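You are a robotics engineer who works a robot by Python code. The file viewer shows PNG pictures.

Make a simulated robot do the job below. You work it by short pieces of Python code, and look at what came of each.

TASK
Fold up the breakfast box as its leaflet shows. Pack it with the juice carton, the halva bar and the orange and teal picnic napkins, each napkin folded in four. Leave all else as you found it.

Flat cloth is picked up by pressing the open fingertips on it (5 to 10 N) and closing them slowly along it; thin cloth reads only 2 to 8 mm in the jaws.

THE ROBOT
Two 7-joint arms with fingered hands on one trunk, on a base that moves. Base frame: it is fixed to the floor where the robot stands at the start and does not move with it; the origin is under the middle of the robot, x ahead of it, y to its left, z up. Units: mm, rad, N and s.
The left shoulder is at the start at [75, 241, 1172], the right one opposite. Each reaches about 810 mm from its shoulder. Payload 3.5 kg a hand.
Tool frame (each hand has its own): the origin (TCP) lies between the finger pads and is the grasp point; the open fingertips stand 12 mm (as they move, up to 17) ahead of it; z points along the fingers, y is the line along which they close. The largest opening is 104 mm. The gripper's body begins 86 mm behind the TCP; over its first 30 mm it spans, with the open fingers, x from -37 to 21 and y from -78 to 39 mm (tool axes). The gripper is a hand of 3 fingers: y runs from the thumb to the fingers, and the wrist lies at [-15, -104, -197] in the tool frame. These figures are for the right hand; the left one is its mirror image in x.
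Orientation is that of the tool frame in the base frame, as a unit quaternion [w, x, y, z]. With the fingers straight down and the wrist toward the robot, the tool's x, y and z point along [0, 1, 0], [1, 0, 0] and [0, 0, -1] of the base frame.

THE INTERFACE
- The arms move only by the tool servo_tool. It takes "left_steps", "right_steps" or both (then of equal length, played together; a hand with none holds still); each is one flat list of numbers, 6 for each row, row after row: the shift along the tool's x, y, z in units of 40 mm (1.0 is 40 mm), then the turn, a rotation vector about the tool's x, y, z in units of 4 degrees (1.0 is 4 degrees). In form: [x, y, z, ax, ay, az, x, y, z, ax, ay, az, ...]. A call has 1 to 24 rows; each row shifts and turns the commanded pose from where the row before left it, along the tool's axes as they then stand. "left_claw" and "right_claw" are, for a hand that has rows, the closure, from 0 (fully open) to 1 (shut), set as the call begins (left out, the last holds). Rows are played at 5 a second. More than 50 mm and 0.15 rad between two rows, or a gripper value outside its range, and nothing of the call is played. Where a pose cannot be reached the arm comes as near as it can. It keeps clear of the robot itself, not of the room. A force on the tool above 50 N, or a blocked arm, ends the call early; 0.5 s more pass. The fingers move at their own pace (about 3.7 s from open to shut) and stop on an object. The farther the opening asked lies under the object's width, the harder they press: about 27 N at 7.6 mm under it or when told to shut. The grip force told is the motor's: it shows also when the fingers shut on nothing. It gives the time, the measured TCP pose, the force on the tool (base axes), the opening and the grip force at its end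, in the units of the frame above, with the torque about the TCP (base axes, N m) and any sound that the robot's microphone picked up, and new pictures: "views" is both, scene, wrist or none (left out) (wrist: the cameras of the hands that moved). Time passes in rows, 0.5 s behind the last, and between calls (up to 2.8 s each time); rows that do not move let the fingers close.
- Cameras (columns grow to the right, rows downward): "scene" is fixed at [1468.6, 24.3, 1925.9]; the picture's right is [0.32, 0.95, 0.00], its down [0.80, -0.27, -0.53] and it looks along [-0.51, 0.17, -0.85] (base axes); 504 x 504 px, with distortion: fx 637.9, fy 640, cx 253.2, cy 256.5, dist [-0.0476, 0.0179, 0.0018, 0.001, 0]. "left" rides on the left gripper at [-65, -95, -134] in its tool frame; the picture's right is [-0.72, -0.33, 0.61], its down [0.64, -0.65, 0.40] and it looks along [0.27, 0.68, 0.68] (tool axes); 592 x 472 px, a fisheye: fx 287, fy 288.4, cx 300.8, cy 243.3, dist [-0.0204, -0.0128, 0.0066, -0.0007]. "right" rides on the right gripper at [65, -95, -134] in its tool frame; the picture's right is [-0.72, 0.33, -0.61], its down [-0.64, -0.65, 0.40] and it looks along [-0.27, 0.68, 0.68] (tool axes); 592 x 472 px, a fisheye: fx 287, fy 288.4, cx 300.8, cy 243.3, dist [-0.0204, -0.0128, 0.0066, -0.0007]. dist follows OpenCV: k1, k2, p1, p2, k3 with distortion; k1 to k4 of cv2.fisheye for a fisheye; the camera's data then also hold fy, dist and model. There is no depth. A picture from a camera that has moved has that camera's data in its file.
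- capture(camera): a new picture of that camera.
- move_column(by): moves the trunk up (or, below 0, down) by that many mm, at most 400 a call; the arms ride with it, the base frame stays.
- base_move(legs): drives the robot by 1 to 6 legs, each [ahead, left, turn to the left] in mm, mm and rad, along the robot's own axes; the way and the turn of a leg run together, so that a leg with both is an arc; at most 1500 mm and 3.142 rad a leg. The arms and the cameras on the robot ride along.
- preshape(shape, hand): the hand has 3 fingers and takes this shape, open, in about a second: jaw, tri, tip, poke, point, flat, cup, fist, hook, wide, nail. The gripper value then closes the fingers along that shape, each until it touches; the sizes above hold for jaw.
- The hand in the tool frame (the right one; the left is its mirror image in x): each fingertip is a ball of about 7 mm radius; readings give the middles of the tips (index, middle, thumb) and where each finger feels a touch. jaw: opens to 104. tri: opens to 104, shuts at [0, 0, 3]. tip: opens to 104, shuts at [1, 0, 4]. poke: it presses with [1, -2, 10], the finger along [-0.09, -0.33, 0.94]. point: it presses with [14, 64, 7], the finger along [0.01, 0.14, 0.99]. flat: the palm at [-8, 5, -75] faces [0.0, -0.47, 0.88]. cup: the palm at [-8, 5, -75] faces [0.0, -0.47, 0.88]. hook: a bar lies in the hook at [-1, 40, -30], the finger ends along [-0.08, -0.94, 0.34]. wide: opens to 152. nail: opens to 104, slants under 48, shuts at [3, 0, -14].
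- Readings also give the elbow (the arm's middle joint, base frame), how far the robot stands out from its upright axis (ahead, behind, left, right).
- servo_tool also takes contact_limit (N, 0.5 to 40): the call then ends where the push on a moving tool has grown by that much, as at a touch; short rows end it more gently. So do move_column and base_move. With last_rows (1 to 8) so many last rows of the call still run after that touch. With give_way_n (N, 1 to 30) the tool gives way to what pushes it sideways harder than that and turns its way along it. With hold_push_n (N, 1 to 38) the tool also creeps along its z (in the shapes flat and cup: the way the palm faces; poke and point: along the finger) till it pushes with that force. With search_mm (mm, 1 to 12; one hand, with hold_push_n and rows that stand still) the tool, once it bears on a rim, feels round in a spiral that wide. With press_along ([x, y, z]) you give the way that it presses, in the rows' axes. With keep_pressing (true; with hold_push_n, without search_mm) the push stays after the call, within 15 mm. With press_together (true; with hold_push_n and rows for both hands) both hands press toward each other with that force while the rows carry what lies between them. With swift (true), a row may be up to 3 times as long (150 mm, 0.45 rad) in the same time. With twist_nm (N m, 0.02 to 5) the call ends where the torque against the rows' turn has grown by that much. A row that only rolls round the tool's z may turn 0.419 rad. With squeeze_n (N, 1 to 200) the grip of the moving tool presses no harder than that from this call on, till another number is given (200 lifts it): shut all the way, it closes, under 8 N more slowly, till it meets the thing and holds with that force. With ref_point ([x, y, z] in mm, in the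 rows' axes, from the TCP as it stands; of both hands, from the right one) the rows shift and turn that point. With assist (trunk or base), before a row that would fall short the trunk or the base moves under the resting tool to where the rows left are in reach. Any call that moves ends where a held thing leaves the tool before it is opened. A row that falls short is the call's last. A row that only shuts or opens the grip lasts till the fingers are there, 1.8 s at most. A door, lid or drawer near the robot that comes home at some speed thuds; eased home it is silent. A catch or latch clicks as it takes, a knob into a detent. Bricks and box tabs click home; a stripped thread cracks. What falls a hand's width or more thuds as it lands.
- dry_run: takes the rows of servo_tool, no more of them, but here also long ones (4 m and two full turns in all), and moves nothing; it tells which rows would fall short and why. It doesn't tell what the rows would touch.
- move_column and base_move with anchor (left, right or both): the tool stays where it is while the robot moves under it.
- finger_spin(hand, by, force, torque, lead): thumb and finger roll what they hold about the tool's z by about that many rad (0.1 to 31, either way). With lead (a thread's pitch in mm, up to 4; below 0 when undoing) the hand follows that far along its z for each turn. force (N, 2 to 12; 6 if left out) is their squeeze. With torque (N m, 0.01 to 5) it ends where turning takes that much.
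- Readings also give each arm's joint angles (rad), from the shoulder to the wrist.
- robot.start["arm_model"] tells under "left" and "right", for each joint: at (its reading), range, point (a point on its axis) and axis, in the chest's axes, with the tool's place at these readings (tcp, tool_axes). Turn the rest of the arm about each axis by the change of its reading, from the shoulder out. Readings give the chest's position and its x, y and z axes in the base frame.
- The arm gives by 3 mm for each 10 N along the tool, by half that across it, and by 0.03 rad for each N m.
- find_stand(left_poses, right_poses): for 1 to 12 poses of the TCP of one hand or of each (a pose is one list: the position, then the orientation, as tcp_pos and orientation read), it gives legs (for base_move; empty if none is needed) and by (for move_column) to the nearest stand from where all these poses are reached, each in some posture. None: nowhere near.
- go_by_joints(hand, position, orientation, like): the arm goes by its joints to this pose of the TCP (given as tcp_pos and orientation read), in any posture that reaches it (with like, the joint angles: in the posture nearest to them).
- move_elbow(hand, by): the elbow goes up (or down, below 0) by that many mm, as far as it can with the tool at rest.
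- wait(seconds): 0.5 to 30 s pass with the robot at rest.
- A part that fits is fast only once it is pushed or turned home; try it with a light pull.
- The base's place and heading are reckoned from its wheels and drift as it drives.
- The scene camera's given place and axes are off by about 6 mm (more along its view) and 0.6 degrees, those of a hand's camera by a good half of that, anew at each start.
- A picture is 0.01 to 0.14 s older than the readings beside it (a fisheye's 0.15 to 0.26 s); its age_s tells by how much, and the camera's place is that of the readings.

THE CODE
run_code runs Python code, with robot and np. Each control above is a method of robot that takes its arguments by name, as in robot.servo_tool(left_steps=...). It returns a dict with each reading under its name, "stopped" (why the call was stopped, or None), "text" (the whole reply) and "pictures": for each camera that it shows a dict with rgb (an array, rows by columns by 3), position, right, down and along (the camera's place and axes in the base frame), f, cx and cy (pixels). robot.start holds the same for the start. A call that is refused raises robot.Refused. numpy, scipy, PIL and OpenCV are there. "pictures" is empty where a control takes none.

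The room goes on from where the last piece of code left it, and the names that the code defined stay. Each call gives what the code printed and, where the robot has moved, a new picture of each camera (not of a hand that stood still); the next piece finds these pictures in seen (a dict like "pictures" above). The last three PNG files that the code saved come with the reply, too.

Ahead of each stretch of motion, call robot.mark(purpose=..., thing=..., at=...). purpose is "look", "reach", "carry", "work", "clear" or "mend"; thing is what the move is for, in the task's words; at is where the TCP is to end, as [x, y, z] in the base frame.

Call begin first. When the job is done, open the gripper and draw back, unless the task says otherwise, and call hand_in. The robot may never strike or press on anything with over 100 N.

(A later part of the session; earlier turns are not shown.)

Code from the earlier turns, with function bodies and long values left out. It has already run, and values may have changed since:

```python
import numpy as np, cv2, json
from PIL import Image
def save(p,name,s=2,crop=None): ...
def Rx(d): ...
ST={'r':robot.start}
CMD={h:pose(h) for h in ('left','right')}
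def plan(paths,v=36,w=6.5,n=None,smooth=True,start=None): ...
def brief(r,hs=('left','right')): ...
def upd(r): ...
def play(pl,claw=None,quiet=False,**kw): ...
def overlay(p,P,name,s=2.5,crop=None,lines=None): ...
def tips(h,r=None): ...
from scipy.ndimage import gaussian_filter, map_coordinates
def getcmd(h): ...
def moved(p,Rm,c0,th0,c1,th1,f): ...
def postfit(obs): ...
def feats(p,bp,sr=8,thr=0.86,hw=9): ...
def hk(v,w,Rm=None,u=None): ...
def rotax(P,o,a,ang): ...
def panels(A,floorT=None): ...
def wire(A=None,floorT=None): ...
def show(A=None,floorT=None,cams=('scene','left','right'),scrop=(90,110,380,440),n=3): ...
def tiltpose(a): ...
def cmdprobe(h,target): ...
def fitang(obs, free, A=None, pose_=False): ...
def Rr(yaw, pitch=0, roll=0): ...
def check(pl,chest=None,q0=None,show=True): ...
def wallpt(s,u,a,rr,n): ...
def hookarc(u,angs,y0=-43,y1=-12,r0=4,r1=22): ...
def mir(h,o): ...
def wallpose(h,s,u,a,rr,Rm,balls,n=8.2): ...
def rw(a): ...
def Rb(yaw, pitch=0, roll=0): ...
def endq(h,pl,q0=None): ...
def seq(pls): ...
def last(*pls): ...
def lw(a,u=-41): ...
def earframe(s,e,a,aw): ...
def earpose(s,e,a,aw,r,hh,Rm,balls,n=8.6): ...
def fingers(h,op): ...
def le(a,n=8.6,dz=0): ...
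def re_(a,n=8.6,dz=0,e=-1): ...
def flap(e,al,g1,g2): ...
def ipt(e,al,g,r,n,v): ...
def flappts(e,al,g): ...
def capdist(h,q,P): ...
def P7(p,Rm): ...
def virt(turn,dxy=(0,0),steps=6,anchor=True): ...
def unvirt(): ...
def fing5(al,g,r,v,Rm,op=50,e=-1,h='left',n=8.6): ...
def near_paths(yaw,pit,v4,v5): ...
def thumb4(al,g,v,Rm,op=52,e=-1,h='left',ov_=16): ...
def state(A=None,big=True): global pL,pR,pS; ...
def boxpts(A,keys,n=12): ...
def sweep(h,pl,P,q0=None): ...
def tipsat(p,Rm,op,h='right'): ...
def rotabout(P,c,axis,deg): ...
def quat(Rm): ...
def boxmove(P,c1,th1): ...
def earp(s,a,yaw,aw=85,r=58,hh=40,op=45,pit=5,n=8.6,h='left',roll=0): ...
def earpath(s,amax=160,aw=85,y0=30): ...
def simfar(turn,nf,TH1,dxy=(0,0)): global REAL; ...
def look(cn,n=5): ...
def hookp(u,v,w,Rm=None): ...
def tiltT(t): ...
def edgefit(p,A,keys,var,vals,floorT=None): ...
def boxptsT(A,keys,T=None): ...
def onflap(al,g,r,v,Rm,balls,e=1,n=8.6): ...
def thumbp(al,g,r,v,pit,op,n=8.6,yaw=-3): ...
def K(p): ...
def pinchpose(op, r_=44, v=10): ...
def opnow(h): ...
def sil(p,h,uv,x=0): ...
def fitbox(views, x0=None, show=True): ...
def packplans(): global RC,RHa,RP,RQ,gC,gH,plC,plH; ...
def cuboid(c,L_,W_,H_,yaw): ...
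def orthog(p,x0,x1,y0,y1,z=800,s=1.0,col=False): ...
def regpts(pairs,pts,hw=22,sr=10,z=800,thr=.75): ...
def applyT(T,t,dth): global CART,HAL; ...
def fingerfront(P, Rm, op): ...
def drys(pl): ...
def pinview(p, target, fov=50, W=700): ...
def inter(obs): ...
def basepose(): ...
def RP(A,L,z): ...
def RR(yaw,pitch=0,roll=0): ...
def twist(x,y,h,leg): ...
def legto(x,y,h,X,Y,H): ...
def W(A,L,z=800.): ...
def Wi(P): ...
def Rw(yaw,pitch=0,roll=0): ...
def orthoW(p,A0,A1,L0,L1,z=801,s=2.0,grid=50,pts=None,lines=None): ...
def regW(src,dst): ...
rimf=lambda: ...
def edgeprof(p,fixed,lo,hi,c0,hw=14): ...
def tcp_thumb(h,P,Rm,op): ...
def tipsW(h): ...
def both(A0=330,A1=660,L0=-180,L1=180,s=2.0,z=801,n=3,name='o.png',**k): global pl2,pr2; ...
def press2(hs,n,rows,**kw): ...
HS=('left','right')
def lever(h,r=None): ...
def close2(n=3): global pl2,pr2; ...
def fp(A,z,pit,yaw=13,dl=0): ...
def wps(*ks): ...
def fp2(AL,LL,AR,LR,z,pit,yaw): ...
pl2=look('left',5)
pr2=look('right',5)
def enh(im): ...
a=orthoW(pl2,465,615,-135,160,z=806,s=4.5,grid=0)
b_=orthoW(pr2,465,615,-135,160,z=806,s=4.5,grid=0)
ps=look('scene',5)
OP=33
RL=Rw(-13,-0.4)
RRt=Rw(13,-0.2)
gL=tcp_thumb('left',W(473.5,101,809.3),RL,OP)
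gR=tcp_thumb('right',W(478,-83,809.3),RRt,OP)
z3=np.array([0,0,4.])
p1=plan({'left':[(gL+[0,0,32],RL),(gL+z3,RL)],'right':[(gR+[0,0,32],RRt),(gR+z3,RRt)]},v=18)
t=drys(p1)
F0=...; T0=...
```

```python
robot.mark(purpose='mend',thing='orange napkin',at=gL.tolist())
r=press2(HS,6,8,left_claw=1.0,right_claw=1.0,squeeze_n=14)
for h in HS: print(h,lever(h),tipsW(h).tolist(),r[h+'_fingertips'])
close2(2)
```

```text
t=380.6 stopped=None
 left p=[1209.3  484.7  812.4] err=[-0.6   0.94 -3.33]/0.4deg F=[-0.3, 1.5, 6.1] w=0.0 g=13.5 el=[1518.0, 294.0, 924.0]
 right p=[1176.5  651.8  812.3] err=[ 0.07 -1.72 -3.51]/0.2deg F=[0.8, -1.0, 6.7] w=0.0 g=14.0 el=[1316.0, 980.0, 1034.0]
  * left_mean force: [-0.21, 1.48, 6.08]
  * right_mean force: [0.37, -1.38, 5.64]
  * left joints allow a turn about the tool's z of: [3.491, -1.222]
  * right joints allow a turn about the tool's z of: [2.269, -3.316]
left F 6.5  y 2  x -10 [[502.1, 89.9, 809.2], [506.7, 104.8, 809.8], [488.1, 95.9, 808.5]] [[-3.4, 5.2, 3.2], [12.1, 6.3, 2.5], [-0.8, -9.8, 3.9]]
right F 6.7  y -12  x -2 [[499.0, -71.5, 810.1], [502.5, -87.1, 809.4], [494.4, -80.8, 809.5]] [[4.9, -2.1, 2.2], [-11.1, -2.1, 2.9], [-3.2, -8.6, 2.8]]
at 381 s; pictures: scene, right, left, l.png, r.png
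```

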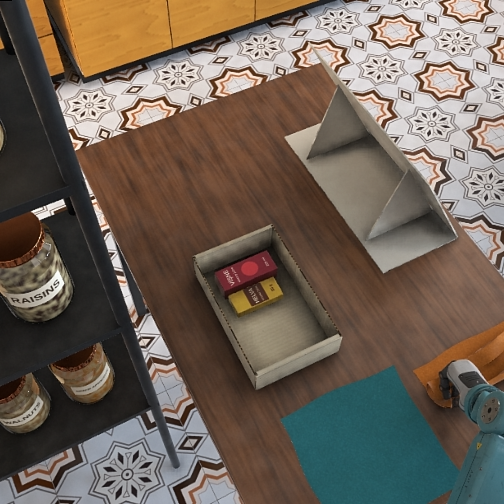

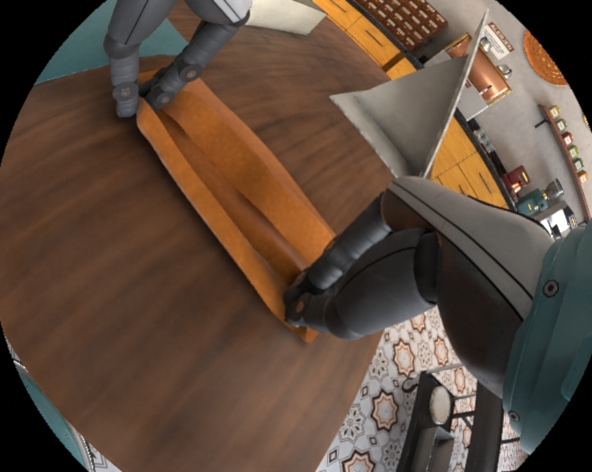

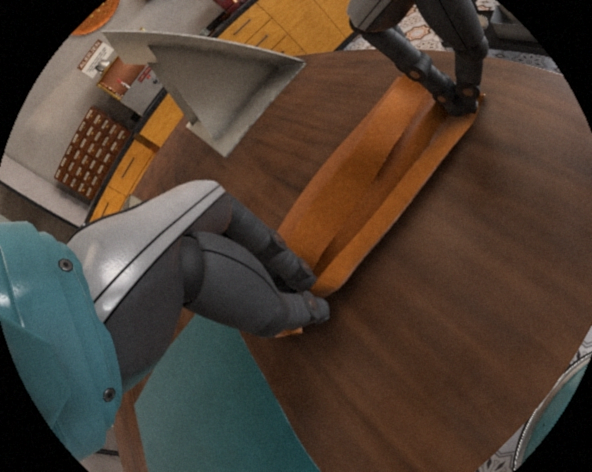

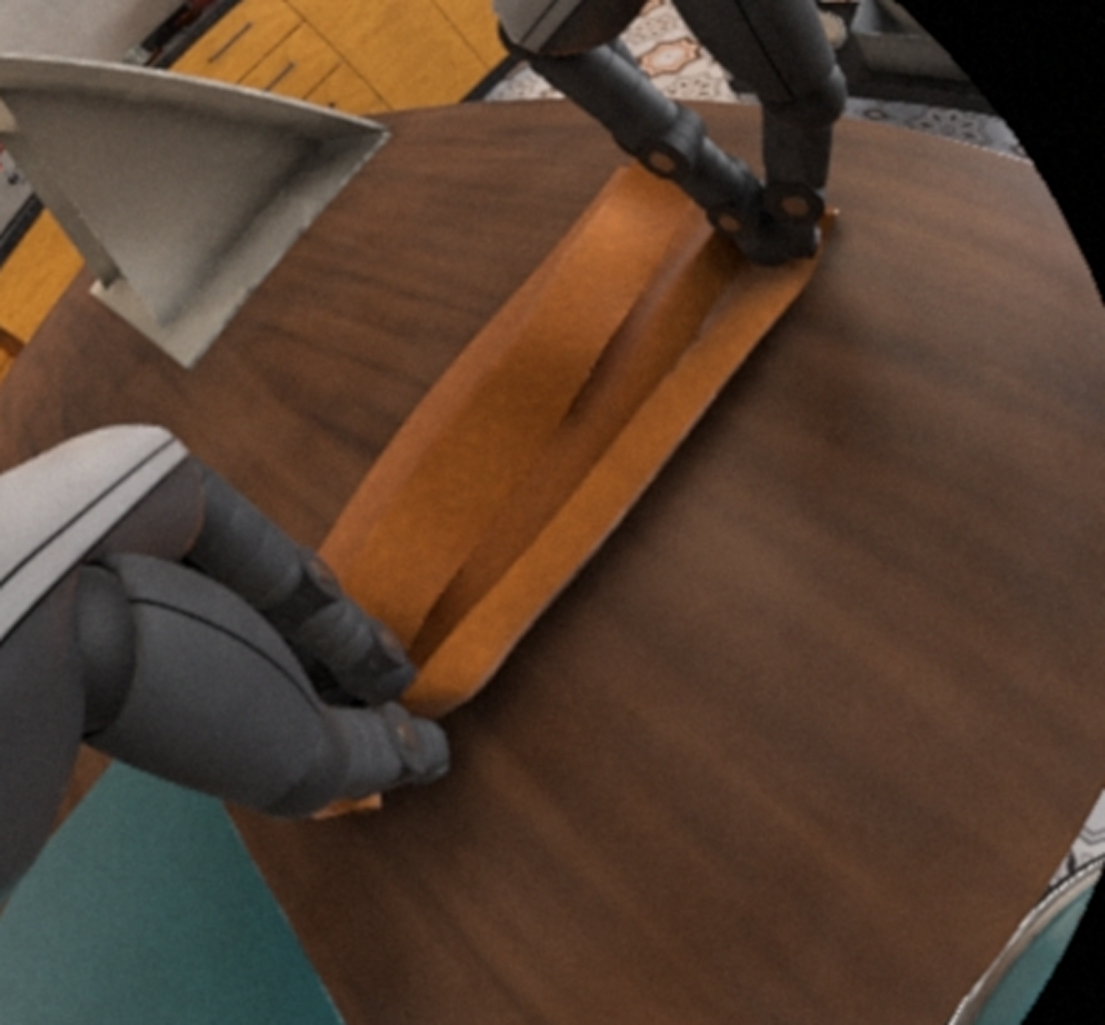

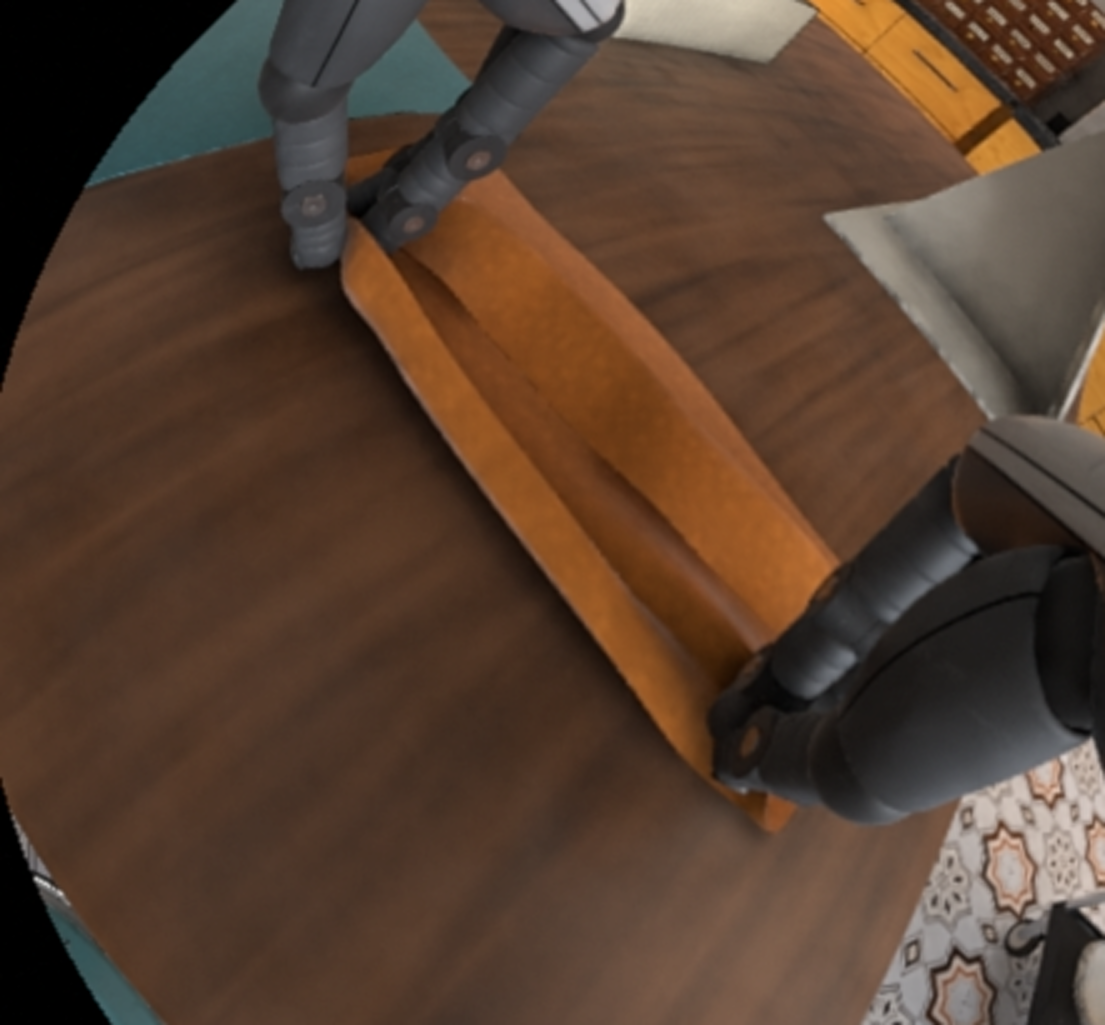

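```python
both(n=4,A0=440,A1=640,L0=-140,L1=160,s=2.4)
a=overlay(pl2,tips('left'),None,8,crop=(260,250,350,355)); b_=overlay(pr2,tips('left'),None,8,crop=(95,45,195,150))
c=overlay(pr2,tips('right'),None,8,crop=(250,245,340,350)); d=overlay(pl2,tips('right'),None,8,crop=(410,50,510,155))
Image.fromarray(np.hstack([a,b_])).save('l.png'); Image.fromarray(np.hstack([c,d])).save('r.png')
```

```text
at 381 s; pictures: o.png, l.png, r.png
```

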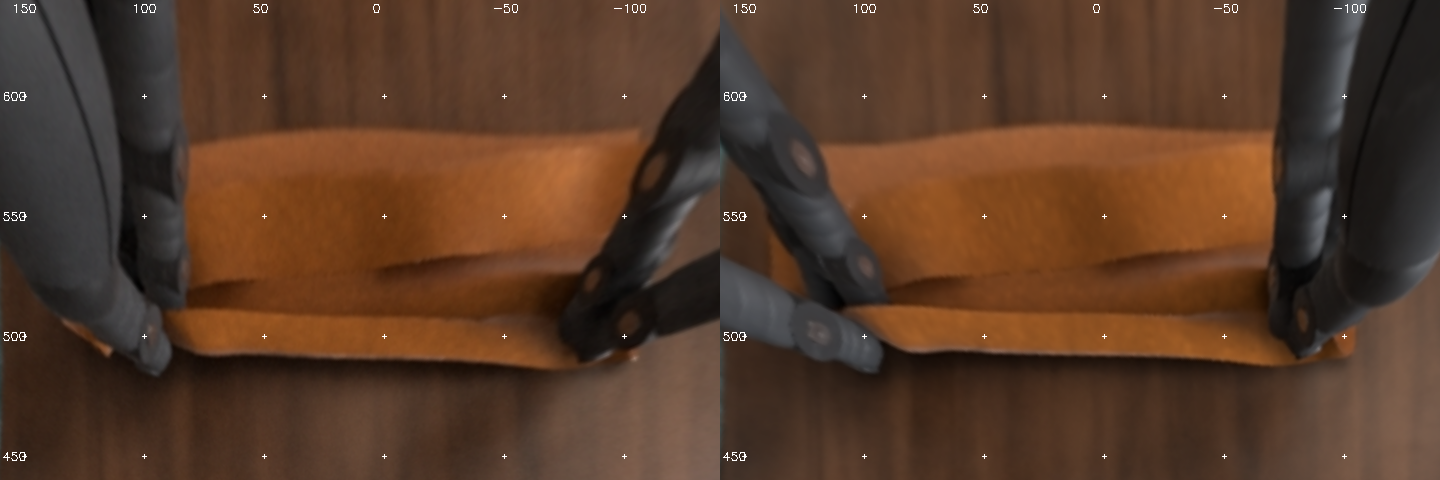

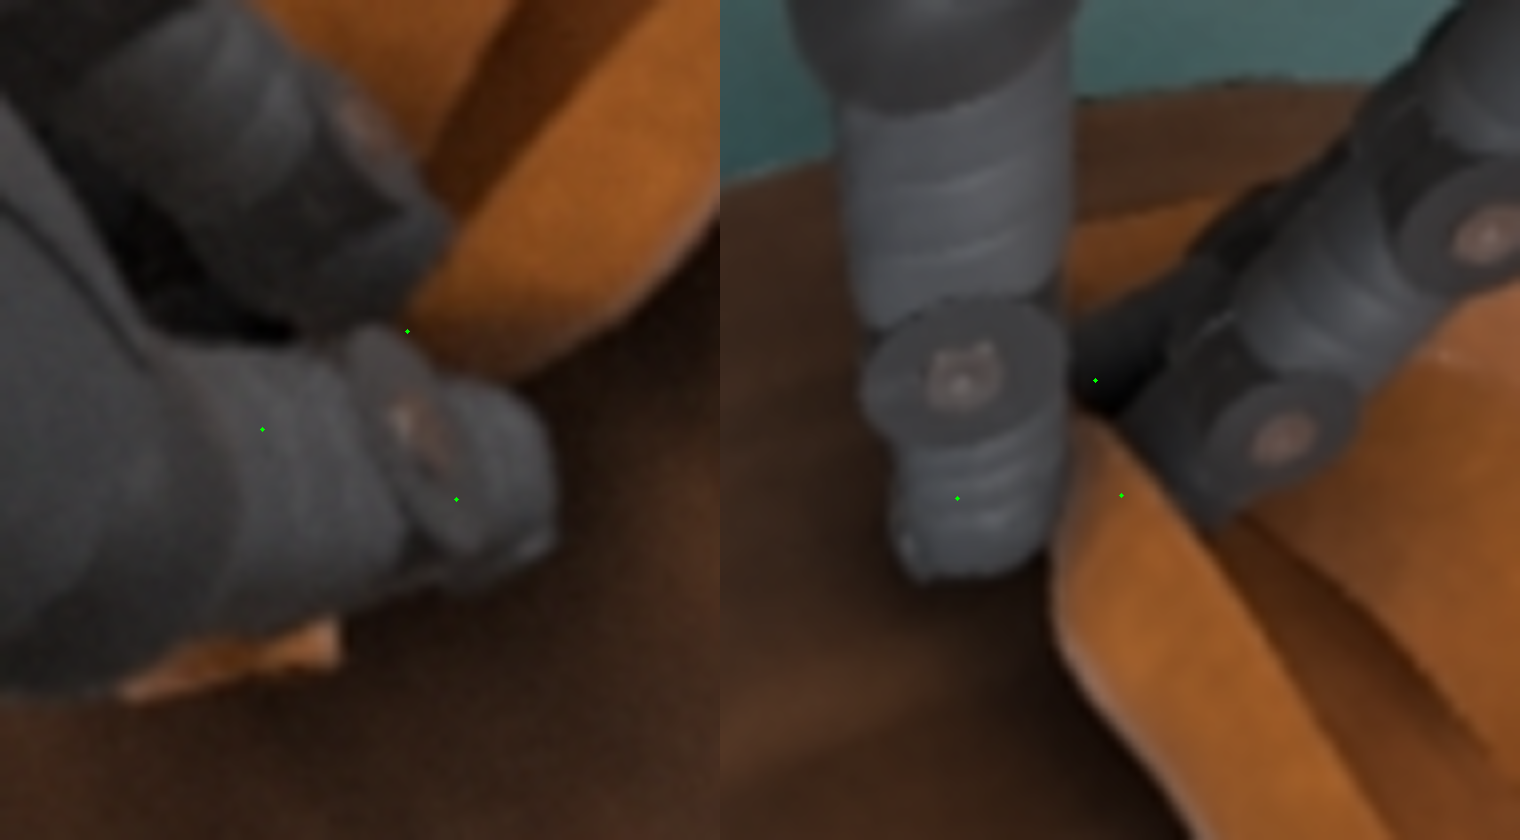

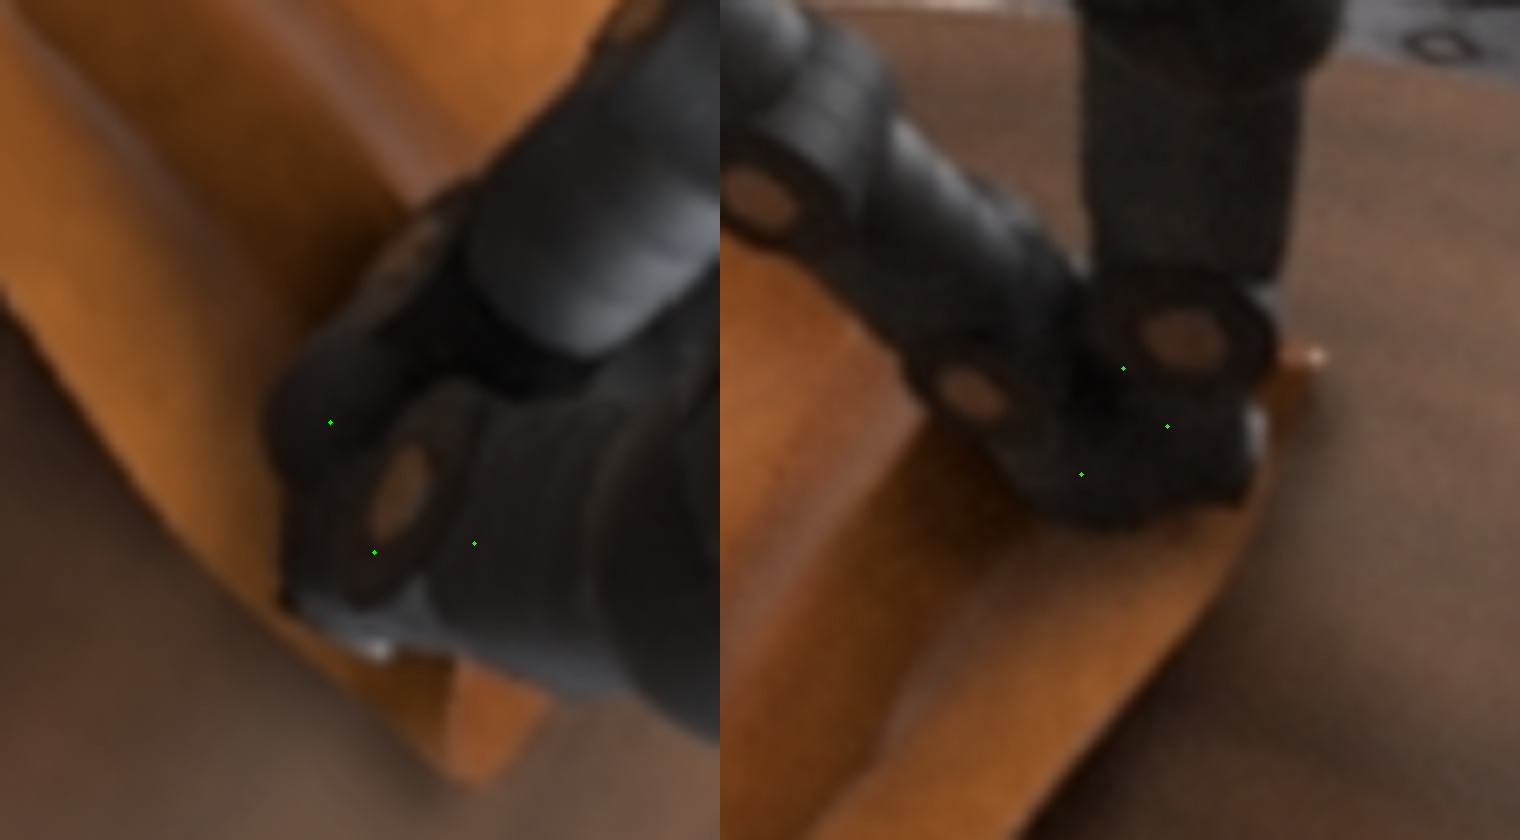

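```python
for h in HS: getcmd(h); print(h,Wi(CMD[h][0]))
OP=42
RRt=Rw(13,0.3)
hov=W(499,-72,830)
robot.mark(purpose='mend',thing='orange napkin',at=hov.tolist())
p0=CMD['right'][0].copy(); p0[2]=822
pl={'right':[(p0,RRt),((p0+hov)/2,RRt)]+[(hov,RRt)]*5}
r=play(pl,claw={'right':1-OP/104})
both(n=2,A0=440,A1=640,L0=-140,L1=160,s=2.4); close2(1)
```

```text
left [498.06  96.21 808.65]
right [502.21 -77.26 809.29]
t=382.1 stopped=None
 left p=[1208.9  484.5  812.4] err=[-0.46  1.57  3.75]/0.4deg F=[0.3, 1.1, 6.4] w=0.0 g=14.4 el=[1518.0, 294.0, 924.0]
 right p=[1180.4  649.   830.3] err=[0.21 0.4  0.3 ]/0.1deg F=[-0.4, 0.4, -0.4] w=40.3 g=0.2 el=[1313.0, 979.0, 1039.0]
  * left_mean force: [0.15, 0.98, 6.35]
  * right_mean force: [-0.44, 0.43, -0.34]
  * right joints allow a turn about the tool's z of: [2.094, -3.491]
at 382 s; pictures: scene, right, o.png, l.png, r.png
```

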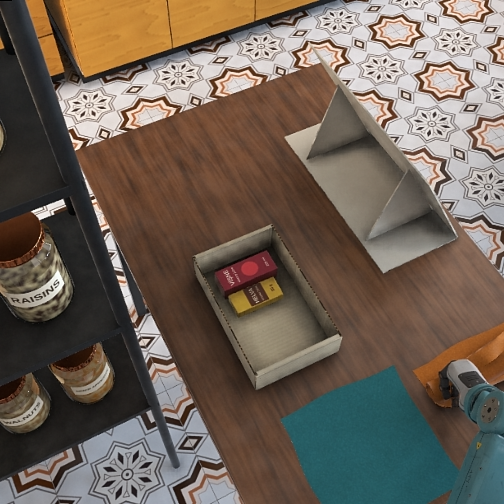

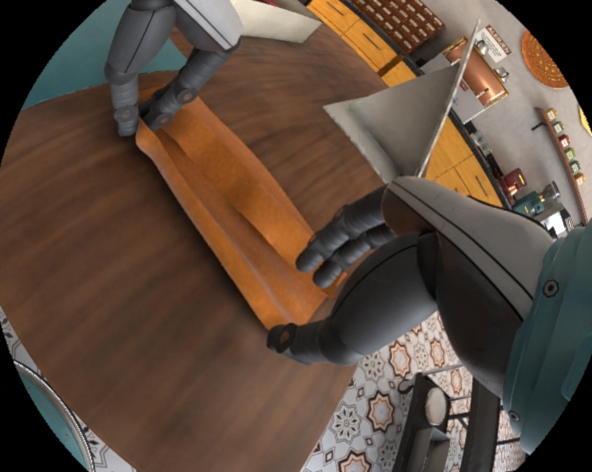

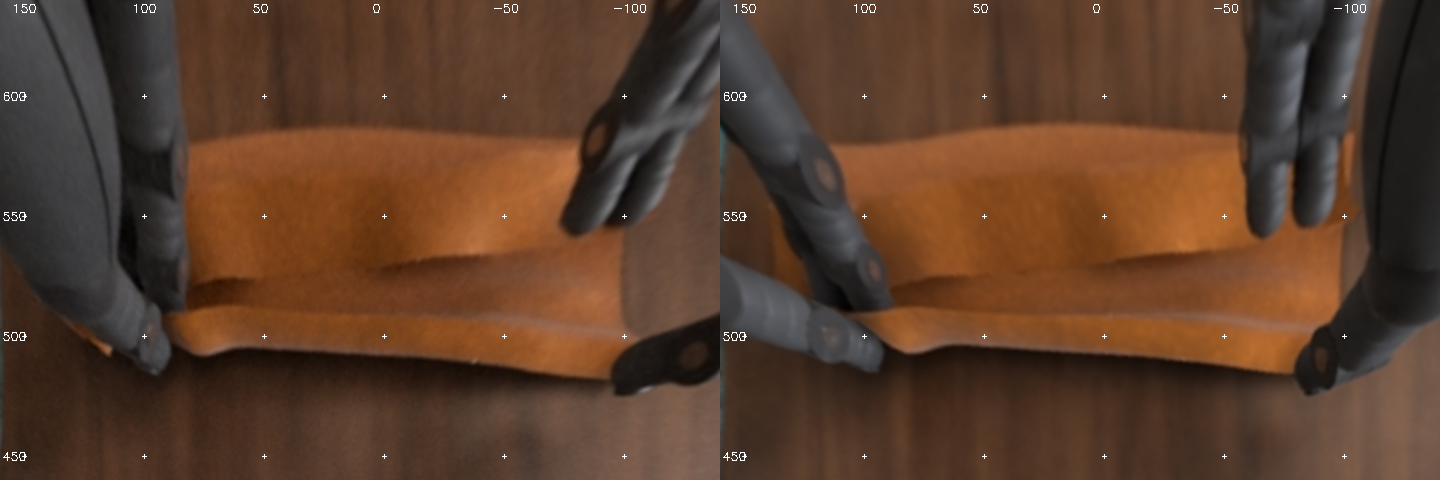

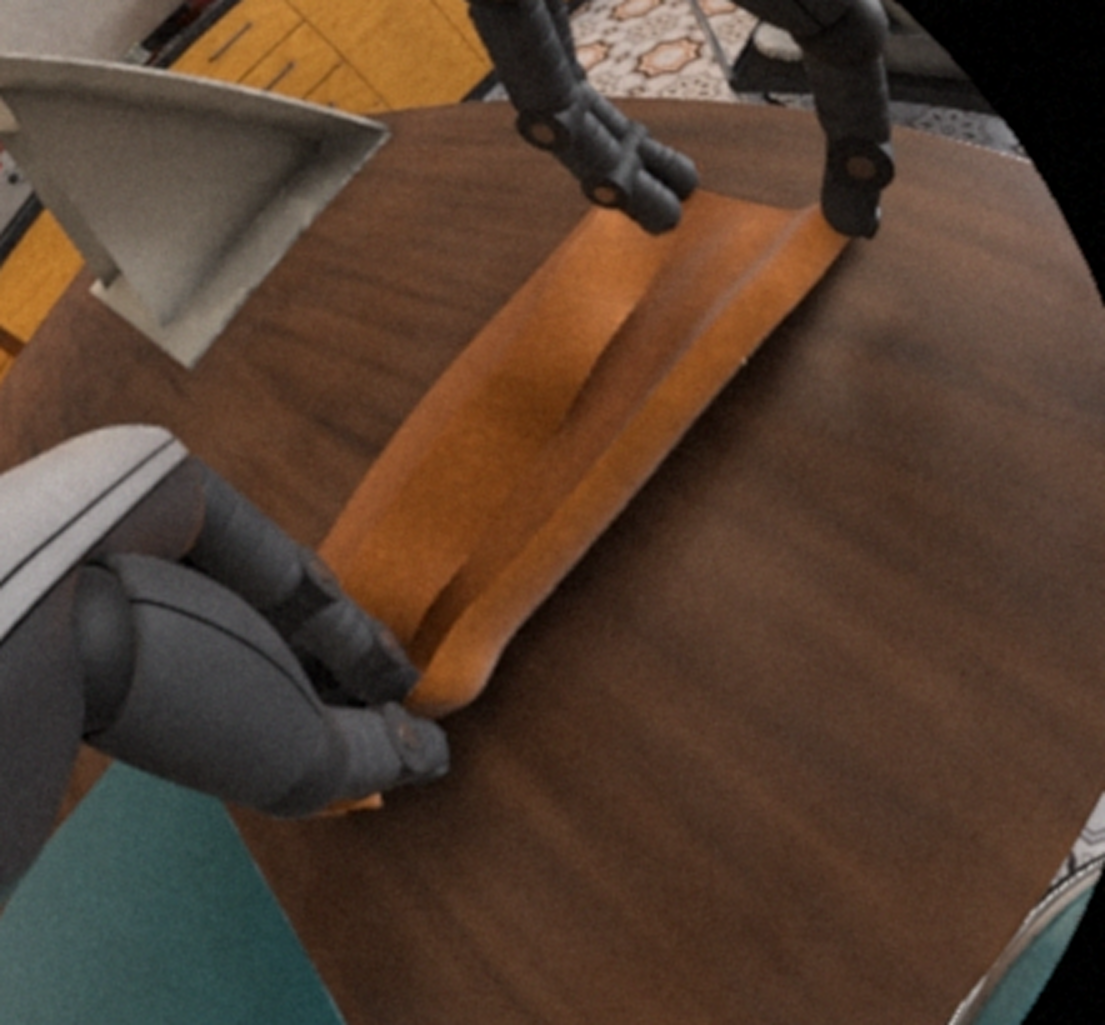

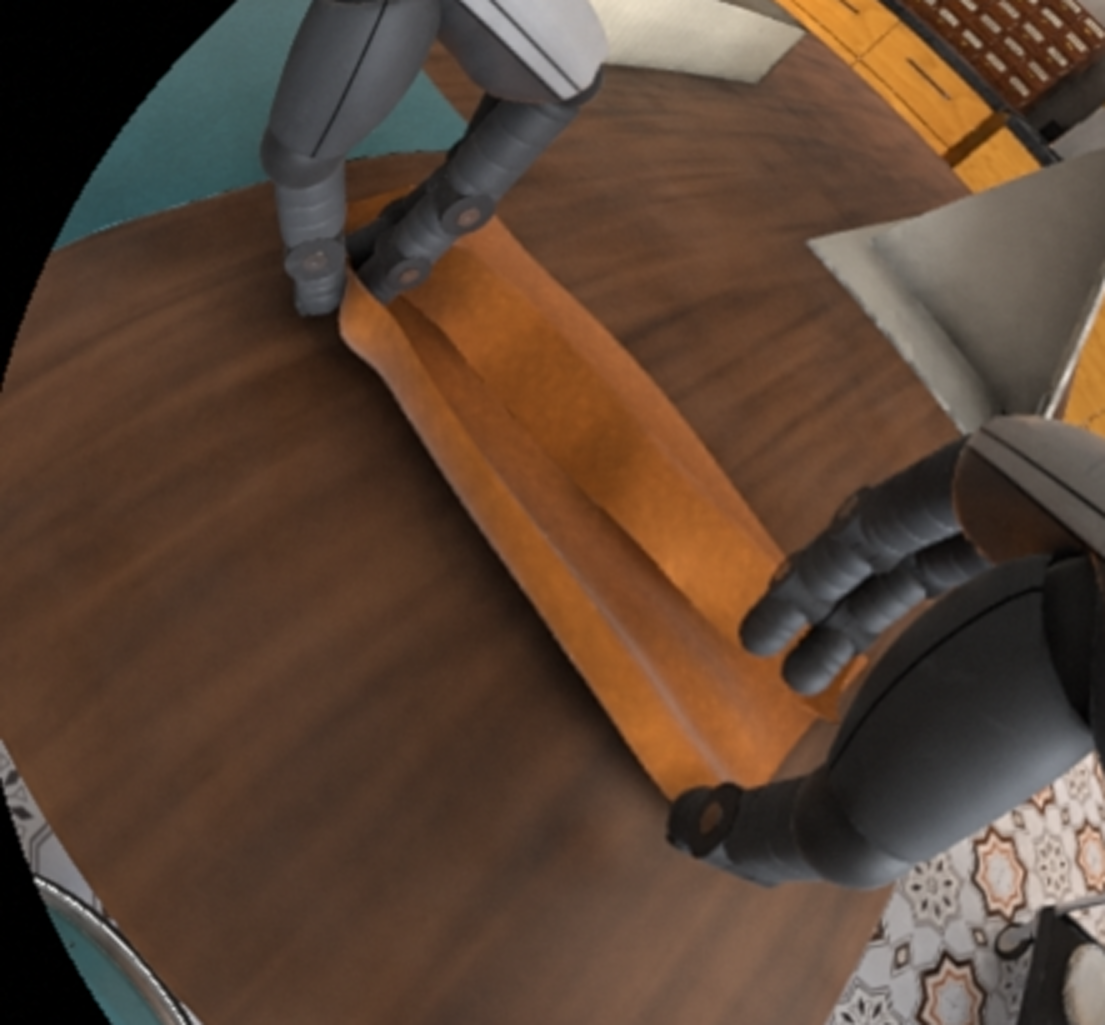

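```python
OP=40.5
RRt=Rw(11,-1.3)
gR=tcp_thumb('right',W(467.5,-72,810.3),RRt,OP); print(Wi(gR))
robot.mark(purpose='mend',thing='orange napkin',at=gR.tolist())
p1=plan({'right':[(gR+[0,0,3],RRt)]},v=10)
r=play(p1,quiet=True)
T0['right']=np.array(r['right_wrist_torque']); F0['right']=np.array(r['right_wrist_force'])
r=press2(['right'],7,4,keep_pressing=True); print(lever('right'),tipsW('right').tolist(),r['right_fingertips'])
def pinch(hs,n=7,rows=9,turn=3.5,sq=14,shift=0.):
    a={}
    for h in hs:
        st=np.zeros((rows,6)); k=rows-2
        st[1:1+k,3]=turn/4/k; st[1:1+k,1]=shift/40/k
        a[h+'_steps']=[float(x) for x in st.ravel()]; a[h+'_claw']=1.0
    r=upd(robot.servo_tool(hold_push_n=n,squeeze_n=sq,**a)); brief(r)
    for h in hs:
        CMD[h]=(CMD[h][0],CMD[h][1]@Rx(turn)); print(h,lever(h),tipsW(h).tolist(),r[h+'_fingertips'])
    return r
r=pinch(['right'],7,9,3.0)
close2(2)
```

```text
[495.28 -66.6  812.26]
t=384.4 stopped=None
 left p=[1209.1  484.5  812.4] err=[-0.26  1.57  3.75]/0.5deg F=[-0.4, 0.6, 6.3] w=0.0 g=14.0 el=[1518.0, 294.0, 924.0]
 right p=[1184.6  644.4  812.7] err=[-0.17  0.5  -2.56]/0.7deg F=[-0.5, 2.1, 8.2] w=40.6 g=0.0 el=[1315.0, 970.0, 1028.0]
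  * left_mean force: [-0.23, 0.88, 6.19]
  * right_mean force: [-0.45, 0.92, 5.16]
  * right_still pressing with: 7
  * right joints allow a turn about the tool's z of: [2.269, -2.967]
F 8.1  y 34  x -4 [[521.7, -55.8, 808.9], [524.6, -72.6, 808.9], [466.7, -72.2, 809.9]] [[6.1, 28.1, 3.5], [-11.0, 27.7, 3.5], [0.5, -29.1, 3.1]]
t=388.2 stopped=None
 left p=[1209.1  484.4  812.4] err=[-0.26  1.47  3.75]/0.5deg F=[-0.4, 1.1, 6.2] w=0.0 g=14.1 el=[1518.0, 294.0, 924.0]
 right p=[1185.   642.6  812.2] err=[ 0.23 -1.3  -3.06]/2.8deg F=[0.3, -1.0, 7.9] w=0.0 g=14.1 el=[1312.0, 964.0, 1031.0]
  * right joints allow a turn about the tool's z of: [2.443, -2.618]
right F 7.8  y -1  x -11 [[492.6, -59.0, 809.6], [501.9, -75.3, 809.6], [489.4, -67.4, 809.3]] [[6.7, -1.2, 2.7], [-11.1, 4.8, 2.2], [-1.0, -6.0, 3.3]]
at 388 s; pictures: scene, right, l.png, r.png
```

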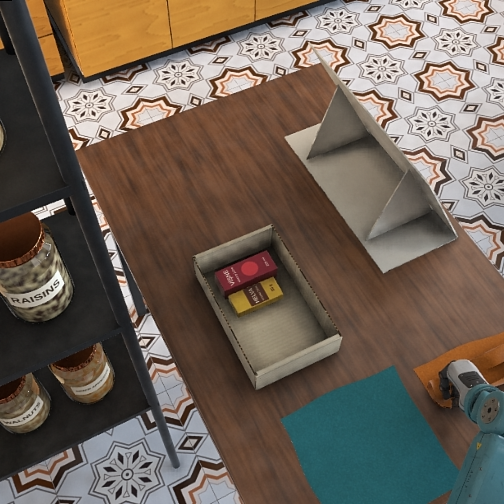

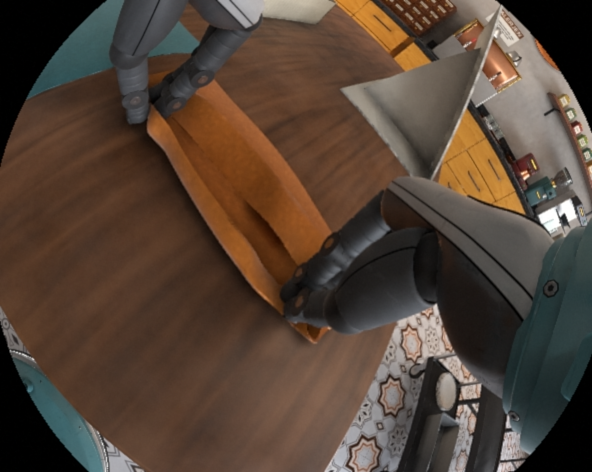

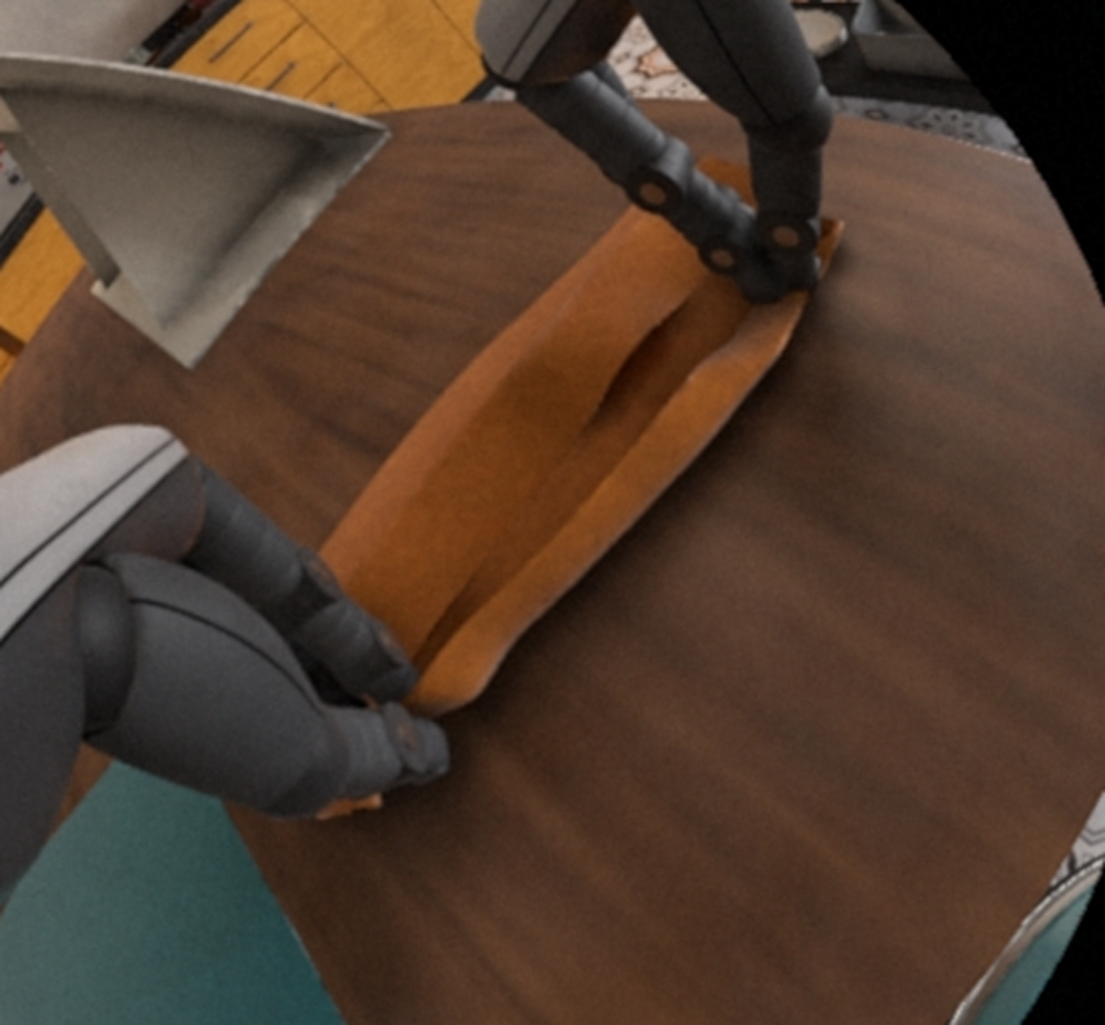

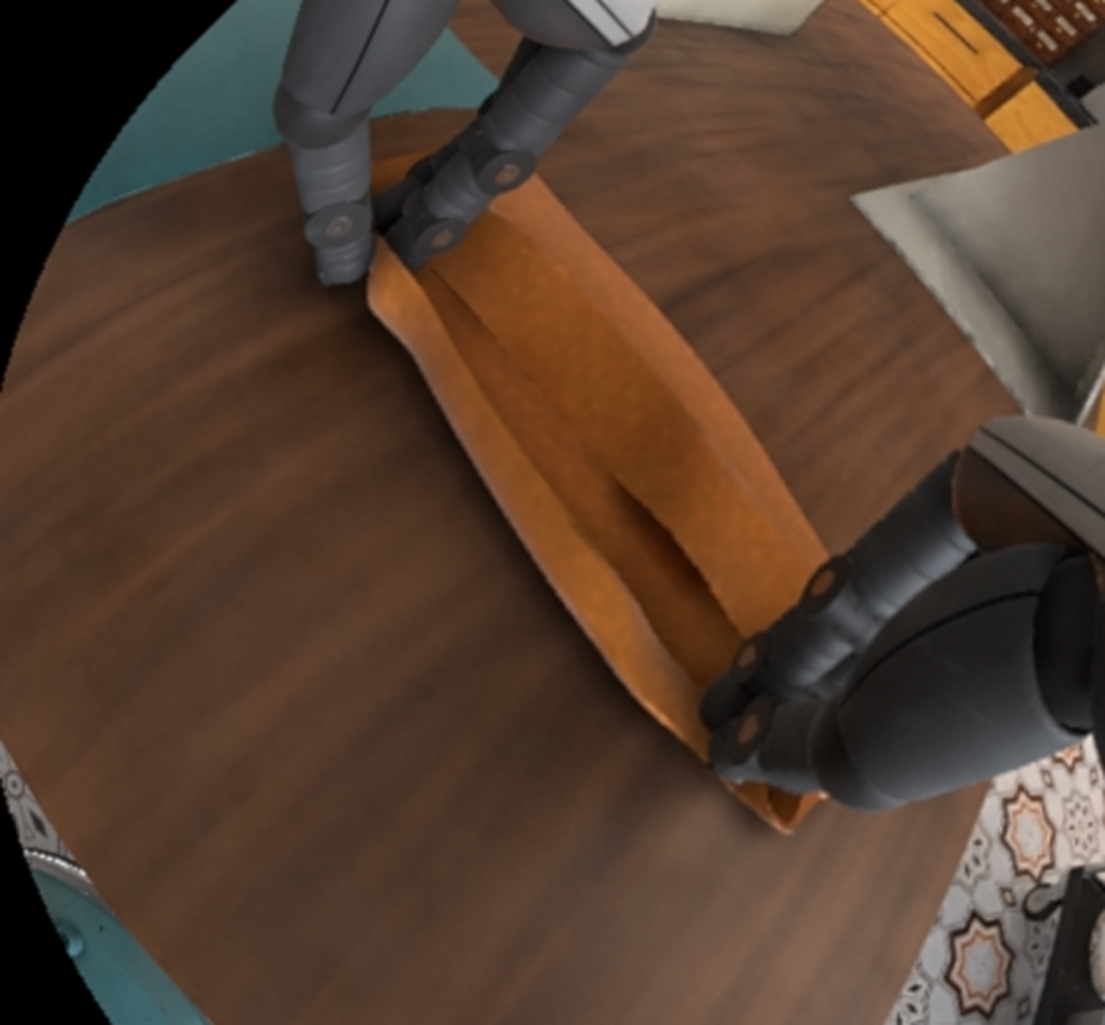

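```python
both(n=5,A0=440,A1=640,L0=-140,L1=160,s=2.4)
c=overlay(pr2,tips('right'),None,8,crop=(255,250,345,355)); d=overlay(pl2,tips('right'),None,8,crop=(405,55,505,160))
g=lambda im:(255*(im/255.)**0.65).astype(np.uint8)
Image.fromarray(g(np.hstack([c,d]))).save('r.png')
print(ST['r']['right_fingertips'])
```

```text
[[6.7, -1.2, 2.7], [-11.1, 4.8, 2.2], [-1.0, -6.0, 3.3]]
at 388 s; pictures: o.png, r.png
```

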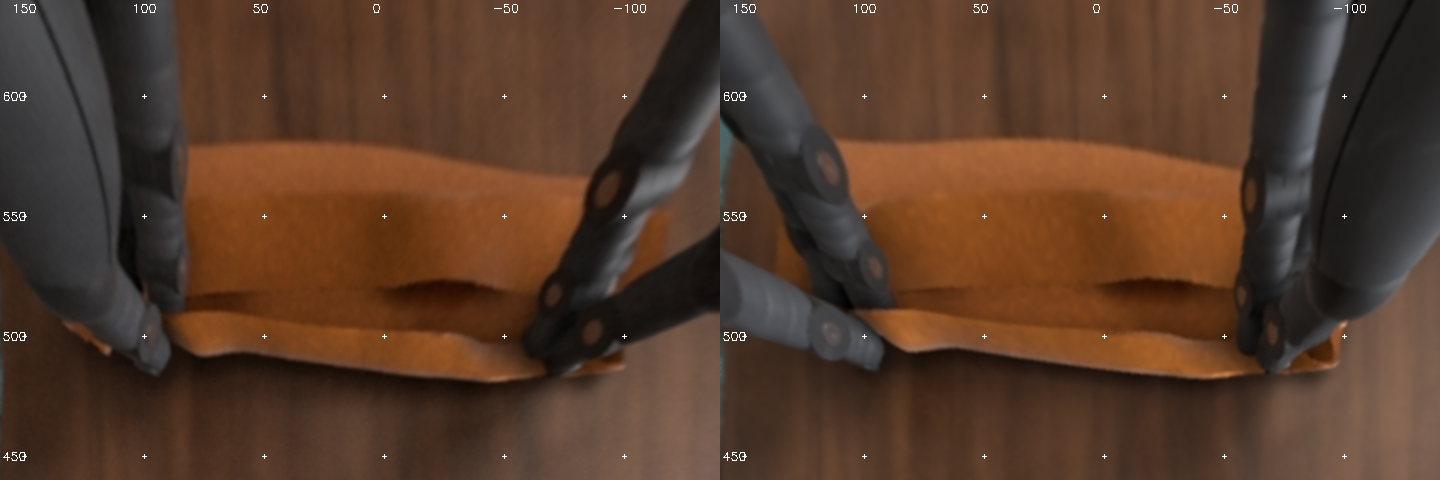

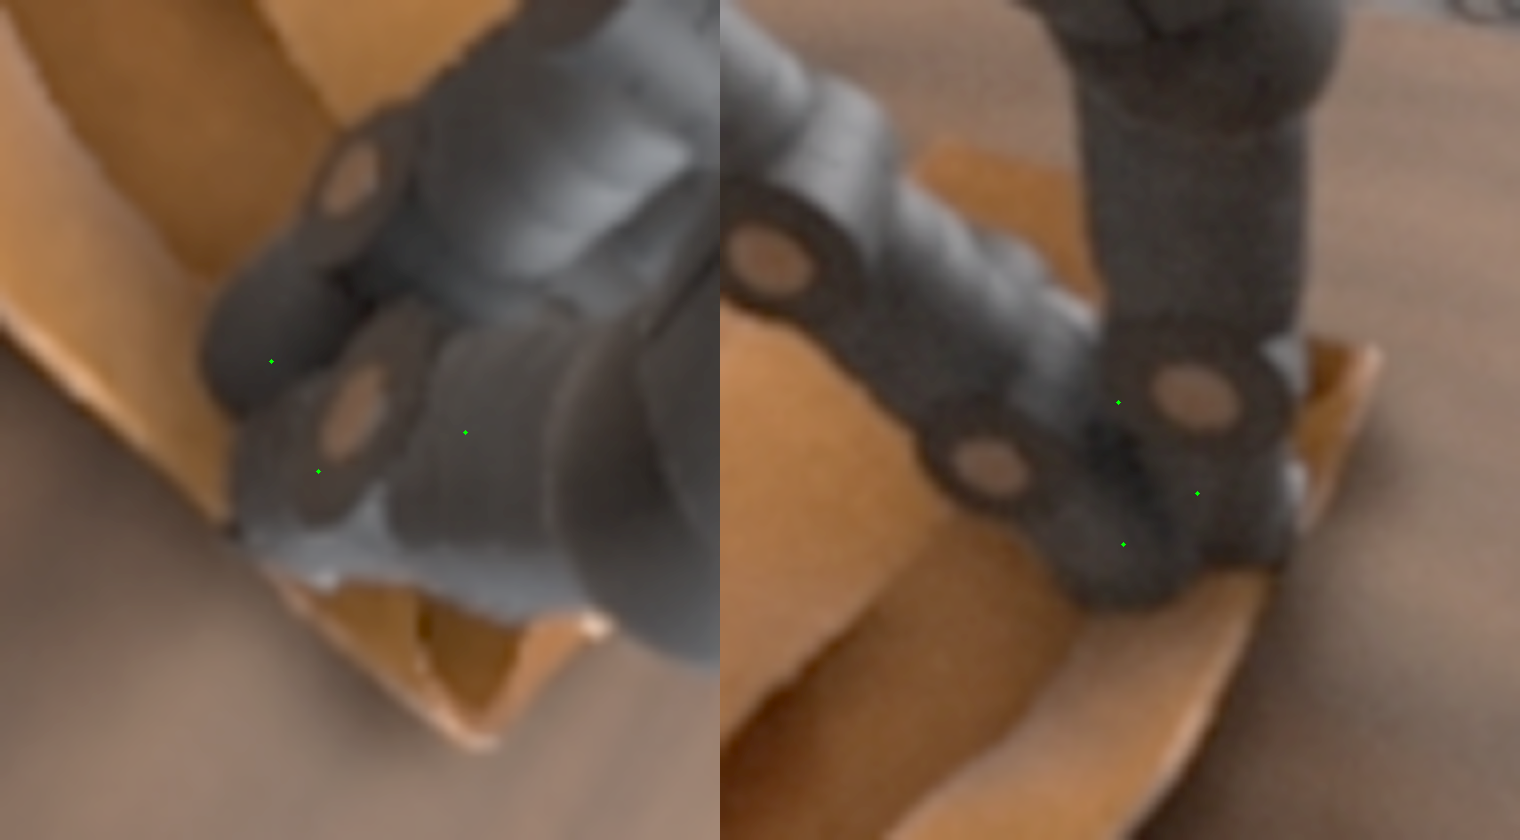

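```python
for h in HS: getcmd(h); print(h,Wi(CMD[h][0]))
p1=plan(wps(fp2(499,96,497,-67,830,-2,13),fp2(508,97,507,-67,875,0,14)),v=13)
seq([p1])
robot.mark(purpose='mend',thing='orange napkin',at=W(510,97,955).tolist())
r=play(p1)
for h in HS: print(r[h+'_fingertips'])
close2(1)
```

```text
left [498.18  96.28 809.05]
right [494.52 -66.87 808.44]
left n 7 err 0.0 {'stand': (242, 'fing', 6), 'shelf': (556, 'hand', 6), 'table': (70, 'up', 0)} el [1488.65  292.96  943.21] q [0.74, 0.36, -0.71, 1.99, 0.34, -1.61, 0.6] margin 0.40
right n 7 err 0.0 {'stand': (216, 'fing', 6), 'shelf': (687, 'fing', 6), 'table': (126, 'wr', 0)} el [1302.56  974.74 1058.83] q [1.27, 0.55, -1.39, 1.96, 0.61, -1.37, 1.14] margin 0.55
 arms apart (30, 'cam', 'cam', 0)
t=390.0 stopped=None
 left p=[1199.5  481.   876. ] err=[-0.2   0.52  1.  ]/0.2deg F=[-0.1, -0.2, -0.8] w=0.0 g=14.4 el=[1489.0, 294.0, 942.0]
 right p=[1172.5  642.3  875.5] err=[-0.65 -0.02  0.5 ]/0.3deg F=[-0.4, 0.3, -0.2] w=0.0 g=2.9 el=[1302.0, 974.0, 1056.0]
  * left joints allow a turn about the tool's z of: [3.665, -0.698]
  * right joints allow a turn about the tool's z of: [2.094, -3.491]
[[-3.4, 5.2, 3.2], [11.1, 4.7, 3.6], [-0.8, -9.8, 3.9]]
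[[5.8, 3.9, 4.4], [-11.2, 3.6, 3.6], [-2.3, -5.2, 2.8]]
at 390 s; pictures: scene, right, left, l.png, r.png
```

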